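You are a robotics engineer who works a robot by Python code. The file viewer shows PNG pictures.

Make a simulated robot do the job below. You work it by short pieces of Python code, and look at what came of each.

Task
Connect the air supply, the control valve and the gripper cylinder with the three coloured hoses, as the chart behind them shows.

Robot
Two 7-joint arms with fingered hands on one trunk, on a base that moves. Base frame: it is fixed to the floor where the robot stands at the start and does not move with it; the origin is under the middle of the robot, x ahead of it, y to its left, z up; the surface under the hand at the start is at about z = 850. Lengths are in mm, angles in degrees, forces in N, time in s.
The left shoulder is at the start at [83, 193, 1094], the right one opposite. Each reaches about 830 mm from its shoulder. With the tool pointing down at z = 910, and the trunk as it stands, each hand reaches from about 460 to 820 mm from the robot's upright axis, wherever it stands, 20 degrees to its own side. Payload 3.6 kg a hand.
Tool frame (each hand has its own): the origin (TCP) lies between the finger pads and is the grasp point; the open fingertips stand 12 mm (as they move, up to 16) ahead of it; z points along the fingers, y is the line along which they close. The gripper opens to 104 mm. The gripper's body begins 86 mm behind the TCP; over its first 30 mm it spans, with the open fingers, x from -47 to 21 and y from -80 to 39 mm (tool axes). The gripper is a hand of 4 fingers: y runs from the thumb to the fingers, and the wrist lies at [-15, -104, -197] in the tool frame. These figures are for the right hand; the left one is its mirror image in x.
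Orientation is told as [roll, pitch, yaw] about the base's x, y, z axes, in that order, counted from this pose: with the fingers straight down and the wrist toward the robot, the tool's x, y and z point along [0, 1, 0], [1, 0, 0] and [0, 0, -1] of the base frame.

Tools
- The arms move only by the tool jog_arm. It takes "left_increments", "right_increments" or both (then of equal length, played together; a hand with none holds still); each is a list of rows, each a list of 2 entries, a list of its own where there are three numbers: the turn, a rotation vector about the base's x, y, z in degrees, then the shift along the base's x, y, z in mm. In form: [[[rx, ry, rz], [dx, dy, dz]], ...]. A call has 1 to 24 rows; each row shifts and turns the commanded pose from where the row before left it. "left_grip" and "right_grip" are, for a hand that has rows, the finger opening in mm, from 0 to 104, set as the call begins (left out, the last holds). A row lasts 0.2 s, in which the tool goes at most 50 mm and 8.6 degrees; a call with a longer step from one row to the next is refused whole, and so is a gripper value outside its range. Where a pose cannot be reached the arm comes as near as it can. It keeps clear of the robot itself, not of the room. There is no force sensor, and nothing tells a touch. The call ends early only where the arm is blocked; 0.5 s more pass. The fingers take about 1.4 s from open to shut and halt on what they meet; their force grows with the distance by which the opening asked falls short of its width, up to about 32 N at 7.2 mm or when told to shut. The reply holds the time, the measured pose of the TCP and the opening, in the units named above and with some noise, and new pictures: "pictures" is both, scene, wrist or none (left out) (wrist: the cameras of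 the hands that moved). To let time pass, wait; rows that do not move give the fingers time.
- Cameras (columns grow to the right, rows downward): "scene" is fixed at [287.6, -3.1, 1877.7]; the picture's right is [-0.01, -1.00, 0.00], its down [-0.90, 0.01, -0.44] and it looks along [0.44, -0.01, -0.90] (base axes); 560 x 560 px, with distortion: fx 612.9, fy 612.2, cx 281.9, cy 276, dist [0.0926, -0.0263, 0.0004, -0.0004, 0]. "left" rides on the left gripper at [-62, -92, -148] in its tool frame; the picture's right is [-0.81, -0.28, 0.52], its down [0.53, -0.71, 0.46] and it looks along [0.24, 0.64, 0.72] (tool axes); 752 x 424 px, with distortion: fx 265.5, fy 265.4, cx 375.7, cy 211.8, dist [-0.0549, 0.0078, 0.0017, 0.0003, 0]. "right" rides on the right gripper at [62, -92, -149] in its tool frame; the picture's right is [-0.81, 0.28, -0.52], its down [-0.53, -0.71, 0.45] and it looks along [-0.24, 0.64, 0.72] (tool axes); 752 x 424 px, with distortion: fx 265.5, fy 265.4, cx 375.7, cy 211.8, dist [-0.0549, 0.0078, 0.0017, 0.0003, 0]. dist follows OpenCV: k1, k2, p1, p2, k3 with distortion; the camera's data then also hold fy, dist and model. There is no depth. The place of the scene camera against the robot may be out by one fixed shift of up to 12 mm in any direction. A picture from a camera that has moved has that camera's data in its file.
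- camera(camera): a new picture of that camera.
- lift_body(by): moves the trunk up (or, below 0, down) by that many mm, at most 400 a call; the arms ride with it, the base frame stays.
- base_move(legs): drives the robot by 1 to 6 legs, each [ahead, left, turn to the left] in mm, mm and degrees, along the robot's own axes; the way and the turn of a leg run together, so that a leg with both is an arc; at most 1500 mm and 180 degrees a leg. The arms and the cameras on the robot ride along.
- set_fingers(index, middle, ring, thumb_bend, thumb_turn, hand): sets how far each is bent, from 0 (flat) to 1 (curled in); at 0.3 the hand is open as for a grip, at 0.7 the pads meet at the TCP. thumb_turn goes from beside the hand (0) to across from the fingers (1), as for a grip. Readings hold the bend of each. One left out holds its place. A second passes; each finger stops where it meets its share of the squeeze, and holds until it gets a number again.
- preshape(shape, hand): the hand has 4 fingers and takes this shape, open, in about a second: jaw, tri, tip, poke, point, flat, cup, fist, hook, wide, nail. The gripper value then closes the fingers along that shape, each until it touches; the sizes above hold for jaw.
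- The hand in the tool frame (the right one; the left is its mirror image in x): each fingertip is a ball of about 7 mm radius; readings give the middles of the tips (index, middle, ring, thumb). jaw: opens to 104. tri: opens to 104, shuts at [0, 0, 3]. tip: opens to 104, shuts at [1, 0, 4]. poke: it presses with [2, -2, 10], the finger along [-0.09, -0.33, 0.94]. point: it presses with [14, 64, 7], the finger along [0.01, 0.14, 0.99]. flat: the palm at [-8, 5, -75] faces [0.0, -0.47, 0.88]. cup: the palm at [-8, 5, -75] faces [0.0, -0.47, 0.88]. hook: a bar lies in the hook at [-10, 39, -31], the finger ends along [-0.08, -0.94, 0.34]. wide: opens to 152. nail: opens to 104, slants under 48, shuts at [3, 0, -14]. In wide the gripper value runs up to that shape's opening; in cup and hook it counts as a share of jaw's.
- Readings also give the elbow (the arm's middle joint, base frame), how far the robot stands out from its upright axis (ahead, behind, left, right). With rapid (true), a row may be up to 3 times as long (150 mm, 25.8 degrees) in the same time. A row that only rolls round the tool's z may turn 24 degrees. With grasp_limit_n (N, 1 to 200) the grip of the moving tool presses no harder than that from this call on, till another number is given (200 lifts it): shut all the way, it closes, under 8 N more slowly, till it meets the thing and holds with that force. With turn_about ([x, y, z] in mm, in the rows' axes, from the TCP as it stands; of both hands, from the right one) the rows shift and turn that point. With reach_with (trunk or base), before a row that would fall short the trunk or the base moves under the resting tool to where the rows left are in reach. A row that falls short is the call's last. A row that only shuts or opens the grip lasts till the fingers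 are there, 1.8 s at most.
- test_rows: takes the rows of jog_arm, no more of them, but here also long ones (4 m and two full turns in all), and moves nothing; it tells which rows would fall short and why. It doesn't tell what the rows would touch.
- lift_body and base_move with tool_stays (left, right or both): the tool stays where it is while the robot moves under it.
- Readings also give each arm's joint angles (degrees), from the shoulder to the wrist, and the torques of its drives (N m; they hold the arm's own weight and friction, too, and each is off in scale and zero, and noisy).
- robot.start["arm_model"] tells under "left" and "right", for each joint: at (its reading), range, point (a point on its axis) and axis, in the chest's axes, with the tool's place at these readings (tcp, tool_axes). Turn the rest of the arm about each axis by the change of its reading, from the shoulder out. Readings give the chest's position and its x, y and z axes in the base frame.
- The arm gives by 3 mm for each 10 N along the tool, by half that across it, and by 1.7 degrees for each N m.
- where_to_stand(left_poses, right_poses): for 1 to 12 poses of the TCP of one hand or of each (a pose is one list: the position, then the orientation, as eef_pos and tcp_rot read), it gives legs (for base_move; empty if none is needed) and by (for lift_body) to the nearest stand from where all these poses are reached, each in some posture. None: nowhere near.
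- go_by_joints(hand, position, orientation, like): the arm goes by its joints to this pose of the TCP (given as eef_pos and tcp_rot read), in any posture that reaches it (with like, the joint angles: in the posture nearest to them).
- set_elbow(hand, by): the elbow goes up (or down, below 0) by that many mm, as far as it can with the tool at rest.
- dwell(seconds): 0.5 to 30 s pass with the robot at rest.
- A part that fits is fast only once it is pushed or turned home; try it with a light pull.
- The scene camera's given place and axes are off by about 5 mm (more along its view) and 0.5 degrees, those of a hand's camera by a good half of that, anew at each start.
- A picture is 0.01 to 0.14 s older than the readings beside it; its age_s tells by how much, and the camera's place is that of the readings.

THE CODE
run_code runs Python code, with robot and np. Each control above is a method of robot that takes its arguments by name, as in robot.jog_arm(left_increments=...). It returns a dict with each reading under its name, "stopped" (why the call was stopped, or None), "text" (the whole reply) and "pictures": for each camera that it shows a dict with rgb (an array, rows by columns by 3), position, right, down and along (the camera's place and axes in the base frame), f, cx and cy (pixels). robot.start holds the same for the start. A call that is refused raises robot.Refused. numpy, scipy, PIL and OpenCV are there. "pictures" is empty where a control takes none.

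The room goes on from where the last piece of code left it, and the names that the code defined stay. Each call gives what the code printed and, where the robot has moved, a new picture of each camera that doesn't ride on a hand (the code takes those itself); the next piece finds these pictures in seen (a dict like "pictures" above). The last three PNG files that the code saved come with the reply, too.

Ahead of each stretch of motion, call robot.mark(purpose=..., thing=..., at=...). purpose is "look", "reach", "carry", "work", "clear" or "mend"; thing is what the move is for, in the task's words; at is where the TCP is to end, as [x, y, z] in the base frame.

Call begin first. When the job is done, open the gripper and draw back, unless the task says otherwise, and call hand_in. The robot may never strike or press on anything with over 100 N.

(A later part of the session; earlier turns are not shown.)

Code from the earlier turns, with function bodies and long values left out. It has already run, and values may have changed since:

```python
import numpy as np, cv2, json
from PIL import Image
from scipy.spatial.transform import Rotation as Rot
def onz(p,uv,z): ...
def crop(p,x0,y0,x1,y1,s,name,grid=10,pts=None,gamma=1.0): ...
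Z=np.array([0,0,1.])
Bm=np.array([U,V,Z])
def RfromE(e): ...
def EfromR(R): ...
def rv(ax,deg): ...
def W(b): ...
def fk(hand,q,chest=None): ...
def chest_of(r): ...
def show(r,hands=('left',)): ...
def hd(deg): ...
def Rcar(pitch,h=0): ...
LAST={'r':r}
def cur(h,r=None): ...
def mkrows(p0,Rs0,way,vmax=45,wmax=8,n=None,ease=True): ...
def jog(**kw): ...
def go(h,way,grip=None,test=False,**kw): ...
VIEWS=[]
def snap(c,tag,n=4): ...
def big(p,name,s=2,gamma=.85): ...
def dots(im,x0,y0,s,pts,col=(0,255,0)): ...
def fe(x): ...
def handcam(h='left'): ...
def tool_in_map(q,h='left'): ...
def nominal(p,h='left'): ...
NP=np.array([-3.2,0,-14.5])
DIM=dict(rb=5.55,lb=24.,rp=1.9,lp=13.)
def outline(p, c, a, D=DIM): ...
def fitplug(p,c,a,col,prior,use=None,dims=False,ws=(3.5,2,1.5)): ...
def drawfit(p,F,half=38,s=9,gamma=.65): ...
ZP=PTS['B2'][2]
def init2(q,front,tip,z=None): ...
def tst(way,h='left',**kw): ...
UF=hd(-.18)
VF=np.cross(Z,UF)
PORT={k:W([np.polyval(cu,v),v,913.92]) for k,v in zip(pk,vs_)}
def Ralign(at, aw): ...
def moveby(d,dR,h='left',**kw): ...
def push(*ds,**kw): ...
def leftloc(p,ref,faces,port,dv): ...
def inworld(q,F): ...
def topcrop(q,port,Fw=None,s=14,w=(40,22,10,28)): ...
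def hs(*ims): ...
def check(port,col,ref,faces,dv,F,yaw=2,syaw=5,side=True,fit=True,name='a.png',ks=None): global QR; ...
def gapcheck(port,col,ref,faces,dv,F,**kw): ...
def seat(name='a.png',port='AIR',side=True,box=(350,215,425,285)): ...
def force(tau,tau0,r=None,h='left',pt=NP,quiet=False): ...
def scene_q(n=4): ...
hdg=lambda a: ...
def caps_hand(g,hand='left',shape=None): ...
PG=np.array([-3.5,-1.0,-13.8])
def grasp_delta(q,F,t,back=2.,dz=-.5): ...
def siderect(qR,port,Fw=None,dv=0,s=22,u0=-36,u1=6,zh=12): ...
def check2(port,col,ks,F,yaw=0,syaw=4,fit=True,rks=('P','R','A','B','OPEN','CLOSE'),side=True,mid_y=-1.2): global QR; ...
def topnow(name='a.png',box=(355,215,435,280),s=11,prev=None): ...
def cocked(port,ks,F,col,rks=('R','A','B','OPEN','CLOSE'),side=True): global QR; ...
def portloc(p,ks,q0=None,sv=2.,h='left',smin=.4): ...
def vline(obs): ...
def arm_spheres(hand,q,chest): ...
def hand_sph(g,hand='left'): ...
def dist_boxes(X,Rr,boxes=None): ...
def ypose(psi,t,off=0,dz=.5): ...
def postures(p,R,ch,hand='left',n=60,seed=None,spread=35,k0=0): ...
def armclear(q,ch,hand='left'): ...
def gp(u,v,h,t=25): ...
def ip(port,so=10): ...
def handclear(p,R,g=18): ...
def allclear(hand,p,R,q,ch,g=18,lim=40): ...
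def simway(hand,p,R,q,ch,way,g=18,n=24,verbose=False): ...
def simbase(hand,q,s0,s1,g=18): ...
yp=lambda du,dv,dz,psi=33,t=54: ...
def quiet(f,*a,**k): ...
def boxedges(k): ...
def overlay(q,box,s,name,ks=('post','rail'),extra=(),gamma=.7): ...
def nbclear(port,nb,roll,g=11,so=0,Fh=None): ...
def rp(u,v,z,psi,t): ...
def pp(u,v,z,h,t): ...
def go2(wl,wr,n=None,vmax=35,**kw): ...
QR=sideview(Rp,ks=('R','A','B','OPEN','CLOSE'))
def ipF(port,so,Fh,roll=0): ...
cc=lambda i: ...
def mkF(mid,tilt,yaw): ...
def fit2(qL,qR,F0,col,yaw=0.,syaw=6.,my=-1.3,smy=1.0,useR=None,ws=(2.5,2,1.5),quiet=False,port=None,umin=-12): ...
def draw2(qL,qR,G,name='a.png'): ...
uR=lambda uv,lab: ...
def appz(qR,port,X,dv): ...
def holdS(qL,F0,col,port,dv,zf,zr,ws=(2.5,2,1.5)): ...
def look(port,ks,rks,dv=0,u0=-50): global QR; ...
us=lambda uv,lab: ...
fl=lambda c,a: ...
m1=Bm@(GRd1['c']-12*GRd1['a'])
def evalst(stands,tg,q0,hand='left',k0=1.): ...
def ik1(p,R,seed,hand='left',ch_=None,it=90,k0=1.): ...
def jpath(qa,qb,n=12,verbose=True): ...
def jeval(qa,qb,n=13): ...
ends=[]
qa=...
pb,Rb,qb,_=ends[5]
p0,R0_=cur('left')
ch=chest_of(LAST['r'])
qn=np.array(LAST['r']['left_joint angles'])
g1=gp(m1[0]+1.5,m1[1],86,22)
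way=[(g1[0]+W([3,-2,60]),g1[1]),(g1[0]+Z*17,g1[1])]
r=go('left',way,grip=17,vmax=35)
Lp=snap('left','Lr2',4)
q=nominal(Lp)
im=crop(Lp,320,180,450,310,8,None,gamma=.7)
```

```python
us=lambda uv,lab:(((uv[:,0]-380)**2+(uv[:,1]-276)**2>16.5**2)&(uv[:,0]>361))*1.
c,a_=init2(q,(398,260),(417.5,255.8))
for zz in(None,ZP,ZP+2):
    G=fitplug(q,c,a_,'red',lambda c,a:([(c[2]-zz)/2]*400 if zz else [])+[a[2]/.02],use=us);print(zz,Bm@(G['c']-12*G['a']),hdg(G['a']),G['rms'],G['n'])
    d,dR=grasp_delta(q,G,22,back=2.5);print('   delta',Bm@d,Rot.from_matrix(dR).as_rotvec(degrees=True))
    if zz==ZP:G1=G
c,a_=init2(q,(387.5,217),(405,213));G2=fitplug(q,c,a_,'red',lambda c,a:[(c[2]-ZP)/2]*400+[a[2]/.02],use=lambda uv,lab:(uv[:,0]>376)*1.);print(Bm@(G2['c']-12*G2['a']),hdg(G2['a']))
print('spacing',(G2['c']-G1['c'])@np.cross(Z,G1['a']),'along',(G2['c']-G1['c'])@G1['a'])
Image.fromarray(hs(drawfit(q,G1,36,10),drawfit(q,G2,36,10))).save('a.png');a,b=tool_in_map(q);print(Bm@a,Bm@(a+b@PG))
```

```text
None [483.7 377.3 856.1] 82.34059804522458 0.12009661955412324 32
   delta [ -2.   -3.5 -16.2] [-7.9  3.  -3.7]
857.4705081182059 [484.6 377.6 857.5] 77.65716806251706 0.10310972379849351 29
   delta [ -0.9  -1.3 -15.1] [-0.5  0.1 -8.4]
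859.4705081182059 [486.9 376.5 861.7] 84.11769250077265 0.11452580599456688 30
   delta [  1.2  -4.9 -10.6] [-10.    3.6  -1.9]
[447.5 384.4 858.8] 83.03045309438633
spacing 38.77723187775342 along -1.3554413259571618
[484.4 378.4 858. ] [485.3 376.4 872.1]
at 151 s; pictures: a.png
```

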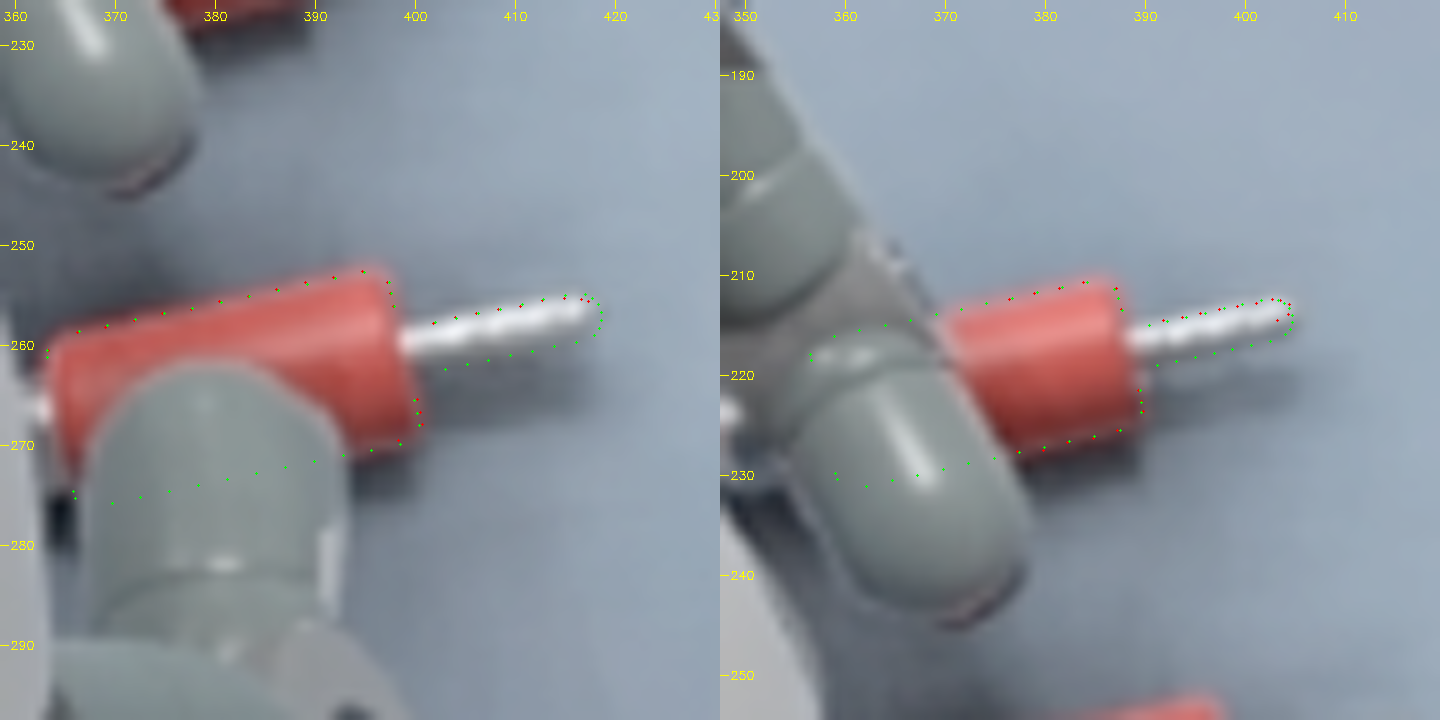

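```python
tau0=np.array(LAST['r']['left_joint torques'])
r=push((.3,-.6,-5),(.1,-.4,-7),(0,0,-4.2));force(r['left_joint torques'],tau0)
L1=snap('left','Lr3',4);crop(L1,330,185,440,295,9,'a.png',gamma=.7)
q=nominal(L1);c,a_=init2(q,(398,250),(417.5,246))
```

```text
t 152.4 stopped None base [138.3, -195.7, -35.3] chest [188.7, -231.8, 1100.6]
left pos [563.7, 234.2, 844.5] bench [482.4 374.  844.5] rot [-22.3, 0.1, 161.1] gap 17.0 bend [0.73, 0.93, 0.95, 0.5, 1.0]
  tips [[-3.0, 16.1, -13.4], [8.8, -3.3, -47.2], [25.0, -7.2, -55.9], [-3.4, -15.8, -15.0]] 
  q [58.5, 121.7, -70.8, 111.6, -86.1, 84.2, 18.7] tau [0.95, 13.09, 4.15, -1.39, -0.12, 0.63, -0.01] elbow [ 372.6  279.  1223.4]
  asked [0.4, -1.0, -16.2] went [-0.18, -2.02, -13.2]
hand pushes with (u,v,z) N [-1.3  0.3 -3.2] +- [0.6 0.7 1. ] res [ 0.1 -0.5  0.1 -0.2 -0.2  0.4 -0.8]
at 152 s; pictures: scene, a.png
```

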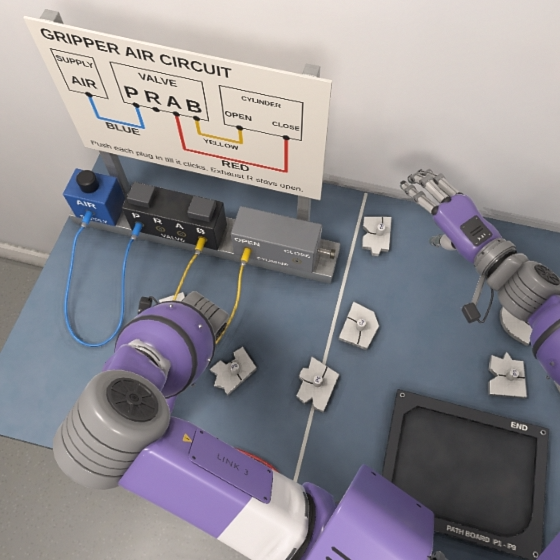

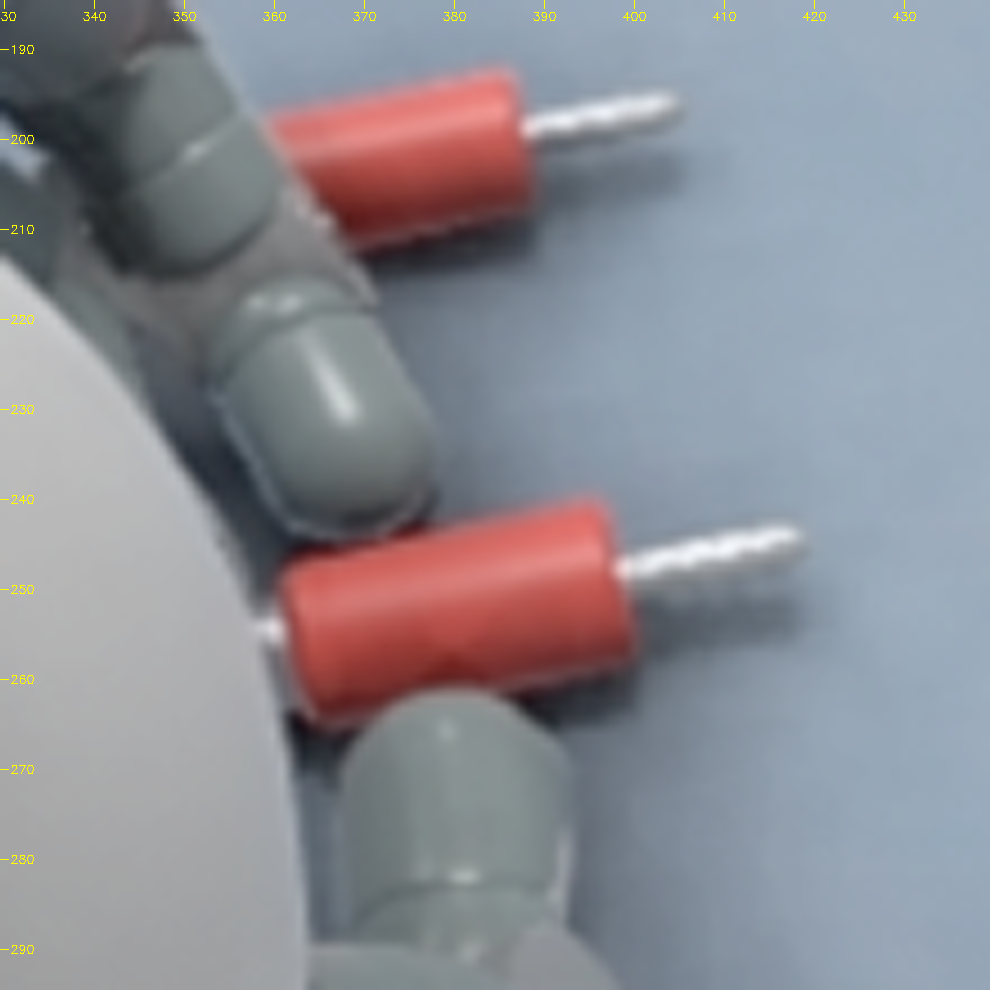

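```python
r=push((0,0,0),left_grip=0,grasp_limit_n=5);force(r['left_joint torques'],tau0)
L2=snap('left','Lr4',4);Ly14=[v for v in VIEWS if v['tag']=='Ly14'][0]
Image.fromarray(hs(crop(L2,340,185,430,295,8,None,gamma=.7),crop(Ly14,340,185,430,295,8,None,gamma=.7))).save('a.png')
```

```text
t 153.1 stopped None base [138.3, -195.7, -35.3] chest [188.7, -231.8, 1100.6]
left pos [563.4, 234.2, 844.5] bench [482.2 373.9 844.5] rot [-22.3, 0.1, 161.1] gap 10.9 bend [0.74, 0.93, 0.95, 0.5, 1.0]
  tips [[-3.0, 11.5, -13.3], [8.8, -3.3, -47.2], [25.0, -7.2, -55.9], [-2.8, -14.4, -15.2]] 
  q [58.5, 121.7, -70.9, 111.6, -86.1, 84.3, 18.6] tau [1.05, 12.68, 4.18, -1.57, -0.26, 0.36, 0.02] elbow [ 372.6  279.  1223.4]
  asked [0, 0, 0] went [-0.29, -0.08, 0.0]
hand pushes with (u,v,z) N [-0.6  1.3 -4.6] +- [0.6 0.7 1. ] res [ 0.2 -0.6  0.1 -0.1 -0.1  0.2  0.2]
at 153 s; pictures: scene, a.png
```

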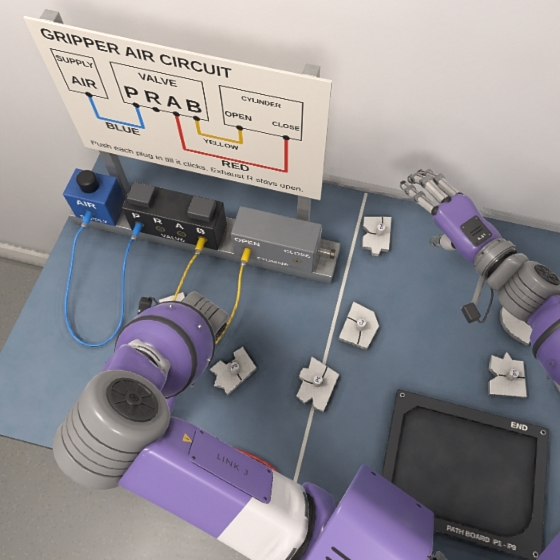

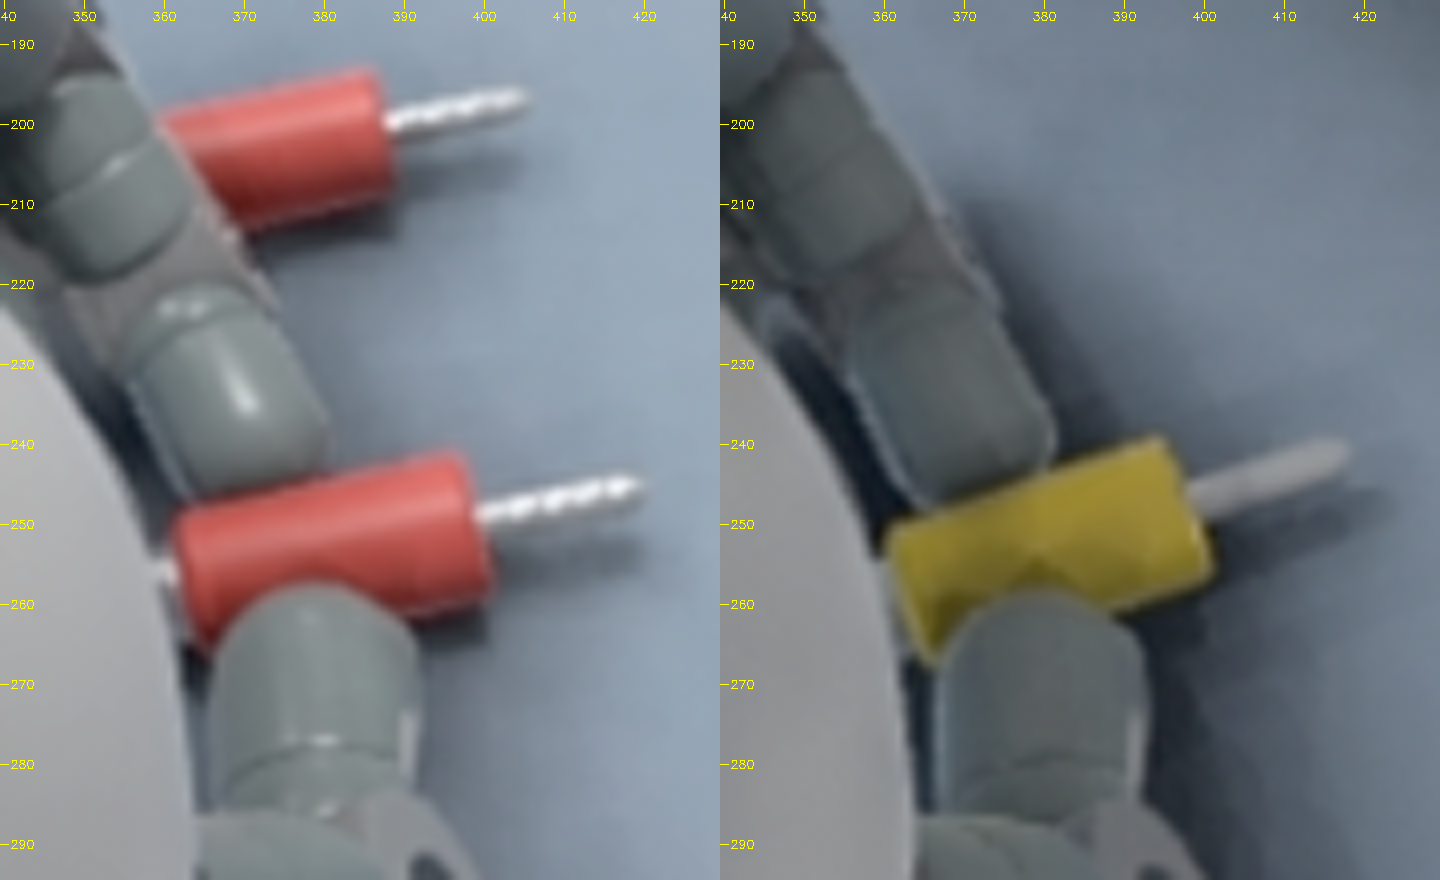

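```python
def delta2(q,F,port,so,roll):
    a,b=tool_in_map(q);tipw=a+b@F['tip'];aw=b@F['a']
    print('tip to hole (u,v,z)',np.round(Bm@(PORT[port]-tipw),2).tolist(),'pin heading %.1f pitch %.1f'%(np.degrees(np.arctan2(aw@VF,aw@UF)),np.degrees(np.arcsin(aw[2]))))
    Rt=rv(UF,roll)@Ralign(F['a'],UF);return PORT[port]-UF*so-Rt@F['tip']-a,Rt@b.T
Fr=mkF((-5,-1,-11),21,-4);p0,R0_=cur('left');ch=chest_of(LAST['r']);qn=np.array(LAST['r']['left_joint angles']);T=21
tC=ipF('CLOSE',14,Fr,-12)
def wr(b,pitch,h,roll):
    R=rv(hd(h),roll)@Rcar(pitch,h);return W(b)-R@NP,R
way=[(p0+Z*40,R0_),wr([530,350,985],12,62,-4),wr([620,270,1025],20,28,-10),wr([700,195,975],10,5,-12),tC]
simway('left',p0,R0_,qn,ch,way,g=10,n=12,verbose=True);print(tst(way,vmax=30))
pR,RR=cur('right');PR_,RRr=caps_hand(104,'right');XR=PR_@RR.T+pR;PL_,RL_=caps_hand(10);XL=PL_@tC[1].T+tC[0]
print('hand to hand',(np.linalg.norm(XL[:,None]-XR[None],axis=2)-RL_[:,None]-RRr[None]).min())
```

```text
[486.0, 373.0, 890.0] [59.0, 128.0, -66.0, 115.0, -84.0, 88.0, 16.0] {}
   [503.0, 366.0, 919.0] [60.0, 132.0, -62.0, 120.0, -88.0, 88.0, 15.0] {}
   [520.0, 359.0, 949.0] [63.0, 135.0, -59.0, 125.0, -93.0, 90.0, 13.0] {}
   [539.0, 349.0, 974.0] [67.0, 136.0, -55.0, 129.0, -98.0, 92.0, 10.0] {}
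   [563.0, 328.0, 984.0] [70.0, 135.0, -52.0, 133.0, -101.0, 92.0, 7.0] {}
   [587.0, 307.0, 995.0] [74.0, 134.0, -50.0, 136.0, -105.0, 92.0, 4.0] {}
   [612.0, 285.0, 1005.0] [77.0, 132.0, -48.0, 138.0, -108.0, 91.0, 0.0] {}
   [636.0, 262.0, 1006.0] [78.0, 129.0, -46.0, 139.0, -110.0, 89.0, -4.0] {}
   [662.0, 236.0, 989.0] [76.0, 124.0, -44.0, 137.0, -111.0, 87.0, -10.0] {}
   [688.0, 210.0, 972.0] [73.0, 119.0, -41.0, 134.0, -112.0, 85.0, -16.0] {}
   [711.0, 188.0, 946.0] [67.0, 112.0, -37.0, 130.0, -112.0, 85.0, -23.0] {}
   [730.0, 174.0, 902.0] [58.0, 101.0, -29.0, 122.0, -113.0, 92.0, -29.0] {}
margin 5 q [58.0, 101.0, -29.0, 122.0, -113.0, 92.0, -29.0] {'cyl': 33}
(17, 'every row is in reach')
hand to hand 139.7449983028783
at 153 s; pictures: scene
```

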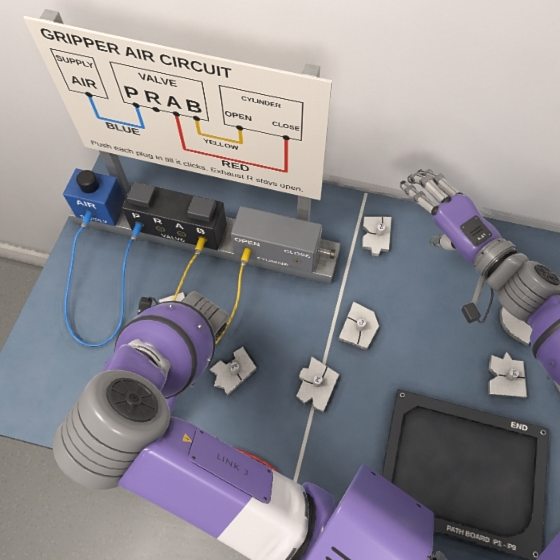

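```python
way=[(p0+Z*40,R0_),wr([545,355,985],10,62,-4),wr([645,285,1025],15,28,-10),wr([710,200,975],8,5,-12),tC]
p,R,q_=simway('left',p0,R0_,qn,ch,way,g=10,n=12);print(Bm@fk('left',q_,ch)[2][3])
robot.mark(purpose='carry',thing='red hose plug to cylinder port CLOSE',at=[float(x) for x in tC[0]])
rows=[[[0,0,0],[0,0,5.]],[[0,0,0],[0,0,8.]]]+mkrows(p0+Z*13,R0_,way,vmax=32);print(len(rows),robot.test_rows(left_increments=rows)['text'][:60])
r=jog(left_increments=rows,left_grip=0,grasp_limit_n=12)
q=look('CLOSE',('A','R','CLOSE'),('R','A','CLOSE'));Lp=q;big(q,'b.png',gamma=.7)
```

```text
margin 12 q [54.0, 102.0, -27.0, 122.0, -112.0, 90.0, -29.0] {'cyl': 33}
[ 435.3  288.6 1147. ]
18 every row is in reach
left fingertips at the last pose, as n
t 157.3 stopped None base [138.3, -195.7, -35.3] chest [189.7, -234.3, 1100.8]
left pos [751.1, -21.6, 900.1] bench [730.4 176.3 900.1] rot [-20.2, 11.7, 78.6] gap 6.4 bend [0.75, 1.0, 1.0, 0.5, 1.0]
  tips [[-3.7, 9.2, -13.1], [8.0, -3.0, -58.4], [25.9, -5.0, -64.7], [-2.4, -12.2, -14.8]] 
  q [43.9, 109.1, -21.8, 121.7, -109.1, 82.1, -26.1] tau [5.84, 12.56, 6.98, -1.54, -0.73, 0.37, 0.12] elbow [ 439.9  276.1 1184.5]
rings [0.7, 0.73, 0.9] err [0.14, -0.08, 0.15, -0.04, -0.18, 0.07] vo [-1.   0.5 -0.2] sd [0.21, 0.19, 0.36]
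side ring shift [ 0. -0.] 0.93
at 157 s; pictures: scene, a.png, b.png
```

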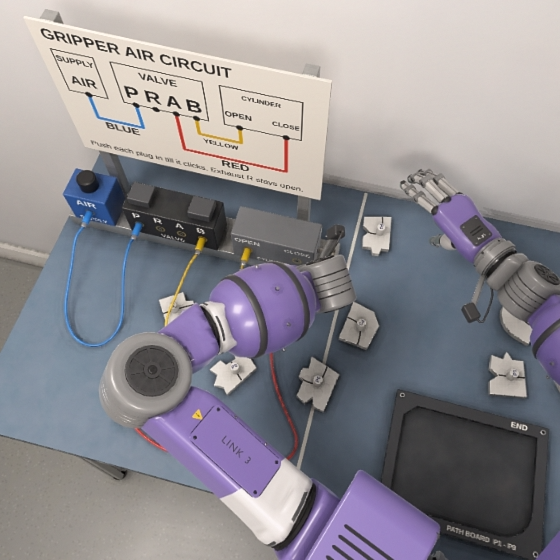

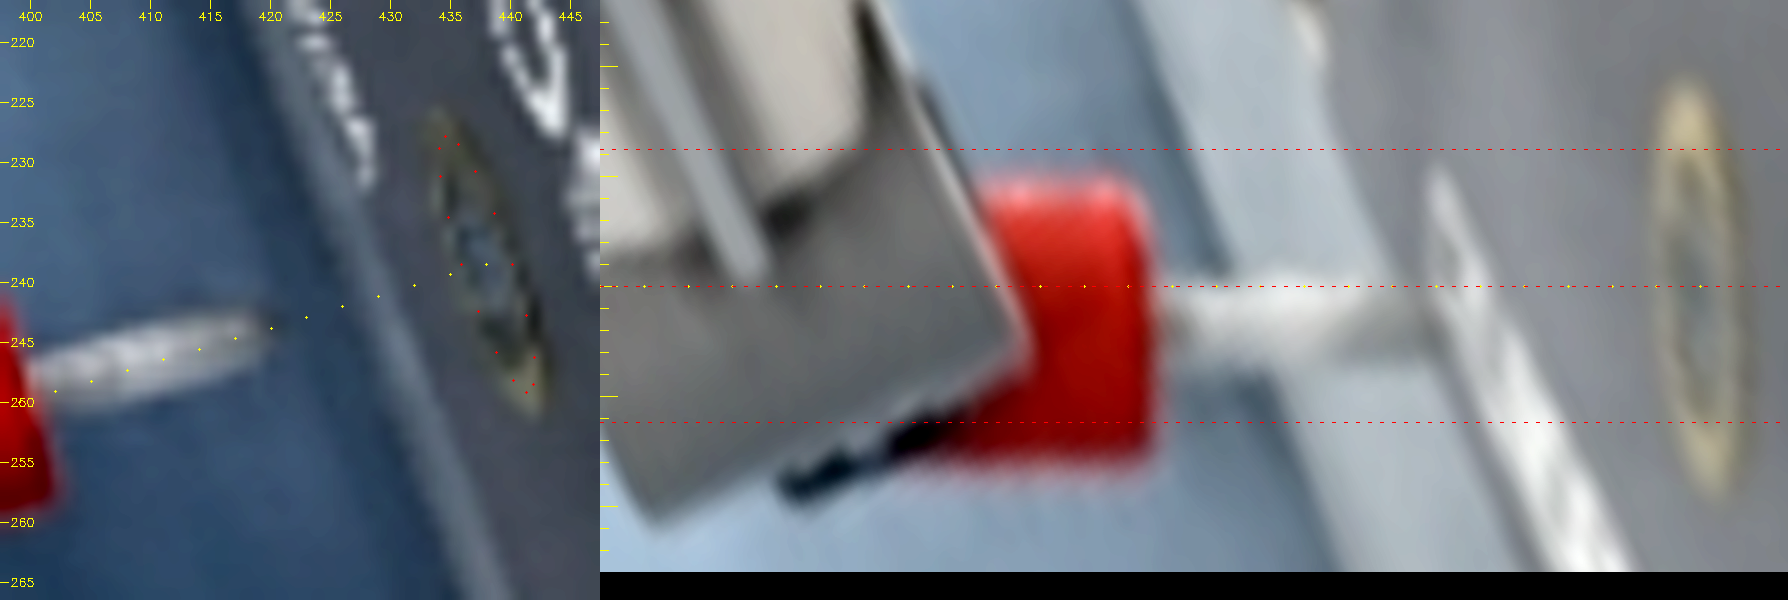

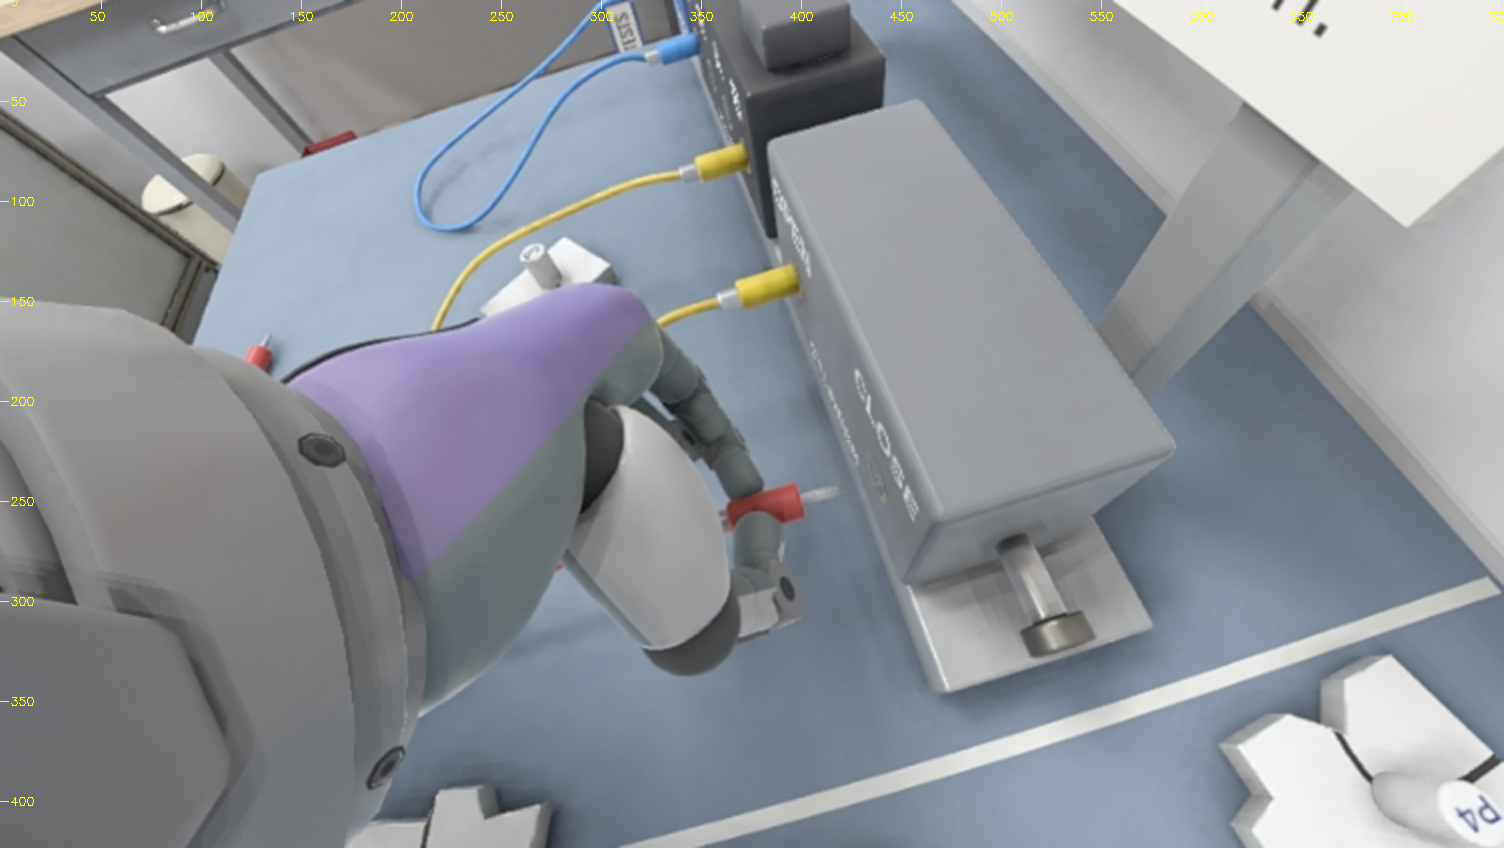

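```python
q=portloc(q,('CLOSE',)) if False else q
Fr=holdS(q,Fr,'red','CLOSE',0,-1.7,-2.25,ws=(3,2.5,2));d,dR=delta2(q,Fr,'CLOSE',2.7,-12);print(Bm@d,Rot.from_matrix(dR).as_rotvec(degrees=True))
Image.fromarray(drawfit(dict(handcam(),rgb=q['rgb']),Fr,36,10)).save('b.png')
if np.linalg.norm(d)<14 and Rot.from_matrix(dR).magnitude()<.1:
    robot.mark(purpose='work',thing='red hose plug into cylinder port CLOSE',at=[float(x) for x in ipF('CLOSE',-13.6,Fr,-12)[0]])
    r=moveby(d,dR,n=3)
    q=look('CLOSE',('A','R','CLOSE'),('R','A','CLOSE'));delta2(q,Fr,'CLOSE',0,-12);tau0=np.array(r['left_joint torques'])
```

```text
in hand: mid [-5.3  0.1 -9.2] tip [-29.4  -2.   -0.6] tilt 19.7 yaw -4.8 rms 0.20 n 39
tip to hole (u,v,z) [11.76, -0.8, 1.69] pin heading -0.7 pitch 1.6
[ 8.8 -1.2  2.5] [0.1 1.6 0.7]
t 158.3 stopped None base [138.3, -195.7, -35.3] chest [189.7, -234.4, 1100.8]
left pos [758.7, -27.7, 903.4] bench [739.4 172.5 903.4] rot [-18.4, 12.0, 79.6] gap 6.4 bend [0.75, 1.0, 1.0, 0.5, 1.0]
  tips [[-3.7, 9.2, -13.1], [8.0, -3.0, -58.4], [25.9, -5.0, -64.7], [-2.4, -12.2, -14.8]] 
  q [39.2, 106.1, -14.6, 118.3, -107.9, 86.1, -28.4] tau [6.6, 13.16, 7.13, -1.48, -0.65, 0.34, 0.08] elbow [ 448.5  276.7 1170.4]
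rings [0.79, 0.73, 0.79] err [0.37, 0.42, -0.33, -0.41, -0.05, -0.02] vo [-1.3  0.5 -0.9] sd [0.2, 0.19, 0.37]
side ring shift [-0.  0.] 0.91
tip to hole (u,v,z) [2.86, 0.69, 1.52] pin heading 0.1 pitch -0.2
at 158 s; pictures: scene, b.png, a.png
```

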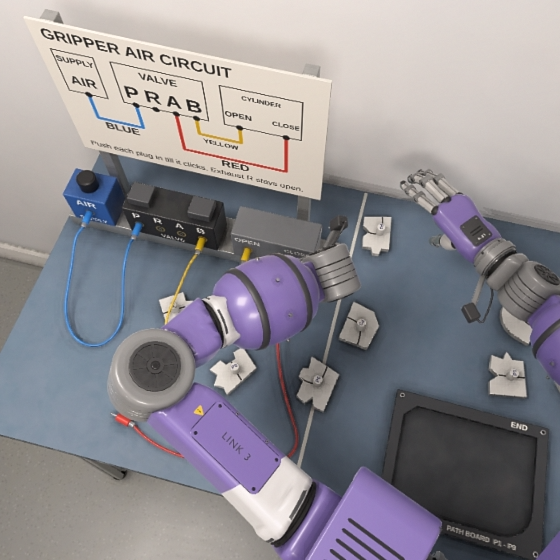

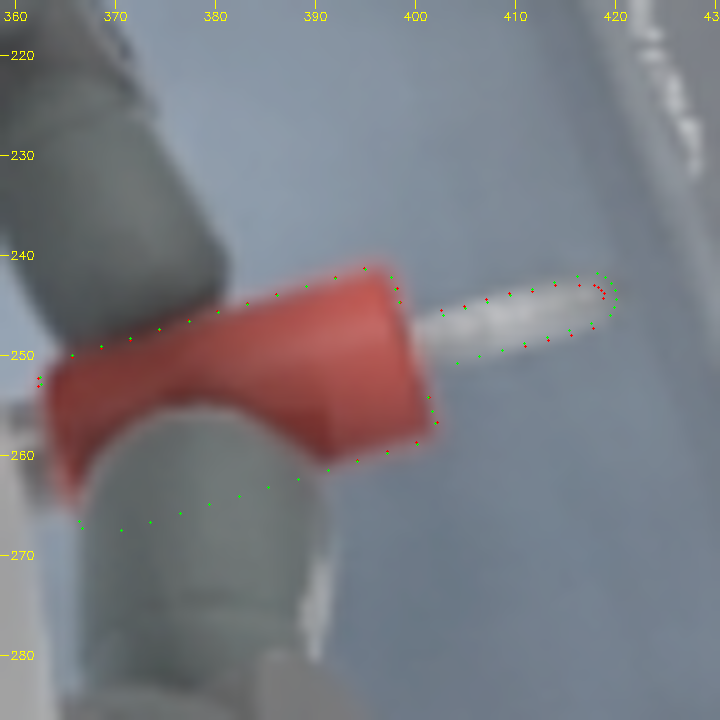

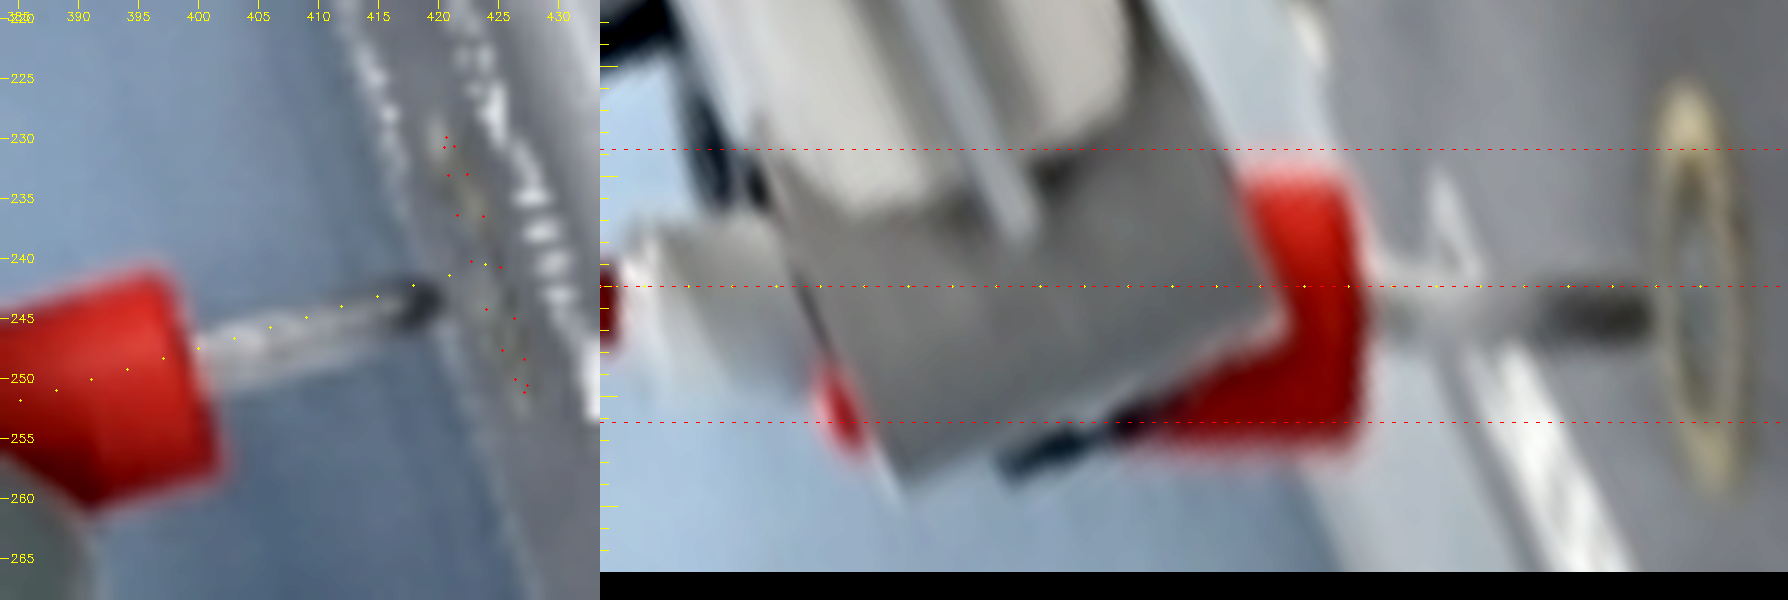

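```python
r=push((1.2,.75,.75),(3,0,0),(3.5,0,0))
force(r['left_joint torques'],tau0);L1=topnow(box=(360,215,435,280),s=10)
Rp=snap('right','Rx',4);im=siderect(dict(QR,rgb=Rp['rgb']),'CLOSE',None,s=18,u0=-50,u1=4,zh=13);Image.fromarray(im).save('b.png')
```

```text
t 159.2 stopped None base [138.3, -195.7, -35.3] chest [189.4, -234.2, 1101.2]
left pos [764.5, -28.3, 904.3] bench [745.1 173.4 904.3] rot [-18.4, 12.0, 79.6] gap 6.4 bend [0.75, 1.0, 1.0, 0.5, 1.0]
  tips [[-3.7, 9.2, -13.1], [8.0, -3.0, -58.4], [25.9, -5.0, -64.7], [-2.4, -12.2, -14.8]] 
  q [37.6, 104.1, -11.7, 116.7, -108.9, 87.9, -29.8] tau [7.62, 13.67, 7.69, -1.48, -0.99, -0.07, 0.13] elbow [ 450.6  278.  1159.2]
  asked [7.7, 0.75, 0.75] went [5.75, 0.94, 0.9]
hand pushes with (u,v,z) N [ 2.2 -0.7  0.9] +- [0.6 0.5 0.9] res [ 0.6  0.5 -0.8  0.6 -0.2 -0.1  0.1]
side ring shift [0.1 0.1] 0.93
at 159 s; pictures: scene, a.png, b.png
```

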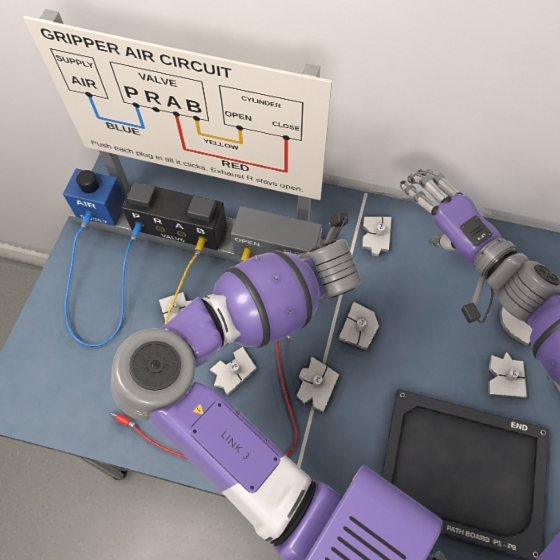

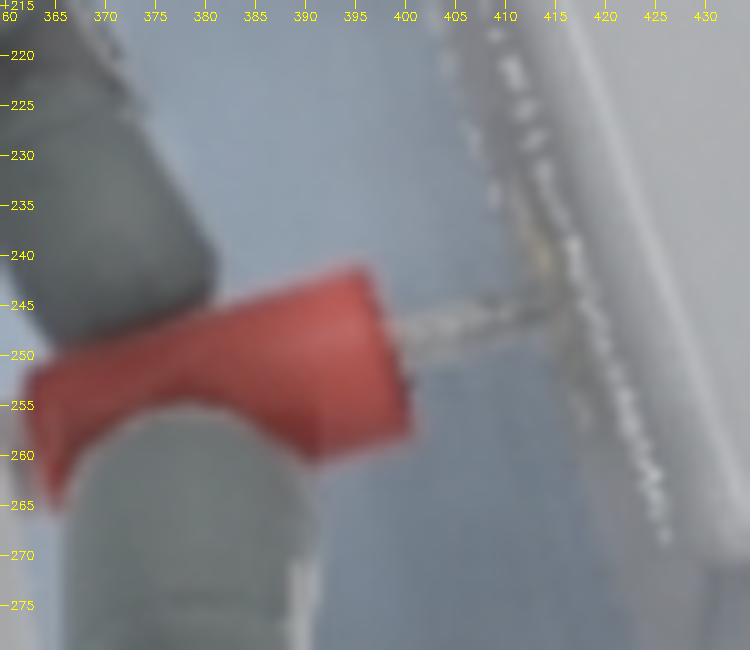

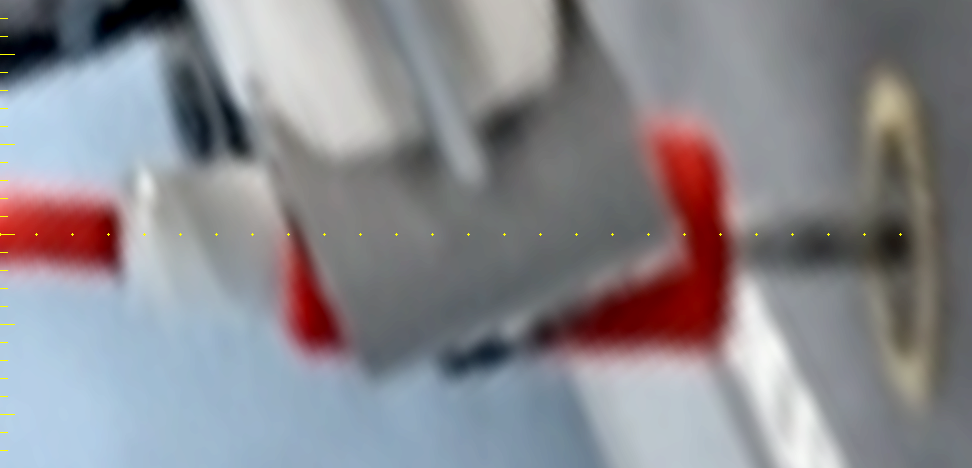

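```python
r=push((1.5,0,0),(4,-.4,.1),(5,-.7,.2),(5,-.7,.2),(3,-.4,.1),left_grip=0,grasp_limit_n=40)
force(r['left_joint torques'],tau0);L2=topnow(box=(350,215,425,280),s=10)
Rp=snap('right','Rx',4);im=siderect(dict(QR,rgb=Rp['rgb']),'CLOSE',None,s=18,u0=-50,u1=6,zh=13);Image.fromarray(im).save('b.png')
```

```text
t 160.6 stopped None base [138.2, -195.6, -35.3] chest [188.1, -233.5, 1101.2]
left pos [779.2, -34.0, 904.3] bench [760.8 171.8 904.3] rot [-18.3, 11.9, 79.9] gap 3.5 bend [0.74, 1.0, 1.0, 0.5, 1.0]
  tips [[-3.0, 9.4, -13.2], [8.0, -2.1, -58.4], [25.9, -5.0, -64.7], [-0.3, -9.7, -16.5]] 
  q [25.9, 103.1, 0.4, 113.0, -109.0, 88.9, -31.0] tau [11.95, 14.84, 11.71, -2.94, -2.89, -2.62, 0.47] elbow [ 467.1  272.1 1156.6]
  asked [18.5, -2.2, 0.6] went [15.68, -1.64, 0.0]
hand pushes with (u,v,z) N [16.9 -3.7  3.5] +- [0.6 0.5 0.9] res [ 2.2 -0.7 -1.3  0.9  0.  -0.   1.4]
side ring shift [1.6 2.7] 0.69
at 161 s; pictures: scene, a.png, b.png
```

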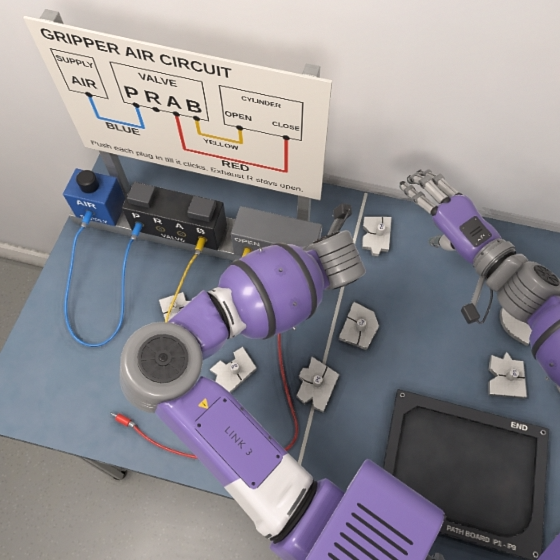

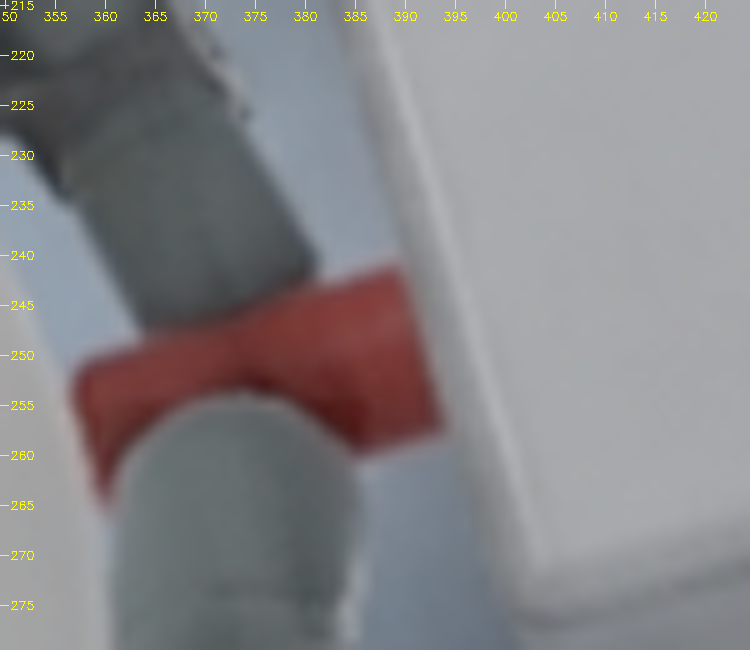

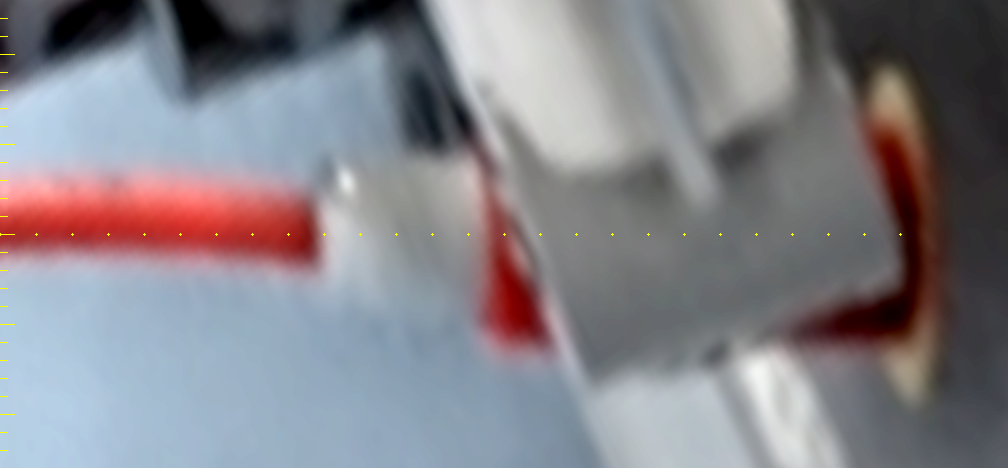

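```python
r=push((-5,2,-.6),(-4.5,1.5,-.5),(-3.3,.7,-.3))
force(r['left_joint torques'],tau0);L4=topnow(box=(350,215,425,280),s=10)
Rp=snap('right','Rx',4);im=siderect(dict(QR,rgb=Rp['rgb']),'CLOSE',None,s=18,u0=-50,u1=6,zh=13);Image.fromarray(im).save('b.png')
S=scene_q(4);GS=fitplug(S,GRd2['c'],GRd2['a'],'red',lambda c,a:[(c[2]-ZP)/2]*400+[a[2]/.2]*400,ws=(3.5,2.5,1.5,1.2));print('scene',Bm@(GS['c']-12*GS['a']),hdg(GS['a']));Image.fromarray(drawfit(S,GS,20,14)).save('c.png')
```

```text
t 161.5 stopped None base [138.6, -195.8, -35.4] chest [190.9, -235.2, 1100.1]
left pos [775.3, -30.5, 902.5] bench [756.1 174.1 902.5] rot [-19.0, 12.1, 79.2] gap 1.7 bend [0.75, 1.0, 1.0, 0.5, 1.0]
  tips [[-3.5, 9.3, -12.9], [8.0, -2.1, -58.4], [25.9, -5.0, -64.7], [-1.7, -11.1, -15.2]] 
  q [35.5, 101.5, -7.9, 114.9, -110.6, 89.6, -31.5] tau [4.98, 14.45, 4.91, -0.92, 0.2, 2.32, 0.06] elbow [ 456.4  280.  1148. ]
  asked [-12.8, 4.2, -1.4] went [-4.68, 2.35, -1.8]
hand pushes with (u,v,z) N [-10.1   3.6   1.3] +- [0.6 0.5 0.9] res [-0.4  1.4 -0.6  0.6  0.4 -0.3  1.8]
side ring shift [0. 0.] 0.55
scene [440.2 384.7 857.5] 76.71837865252297
at 161 s; pictures: scene, a.png, b.png, c.png
```

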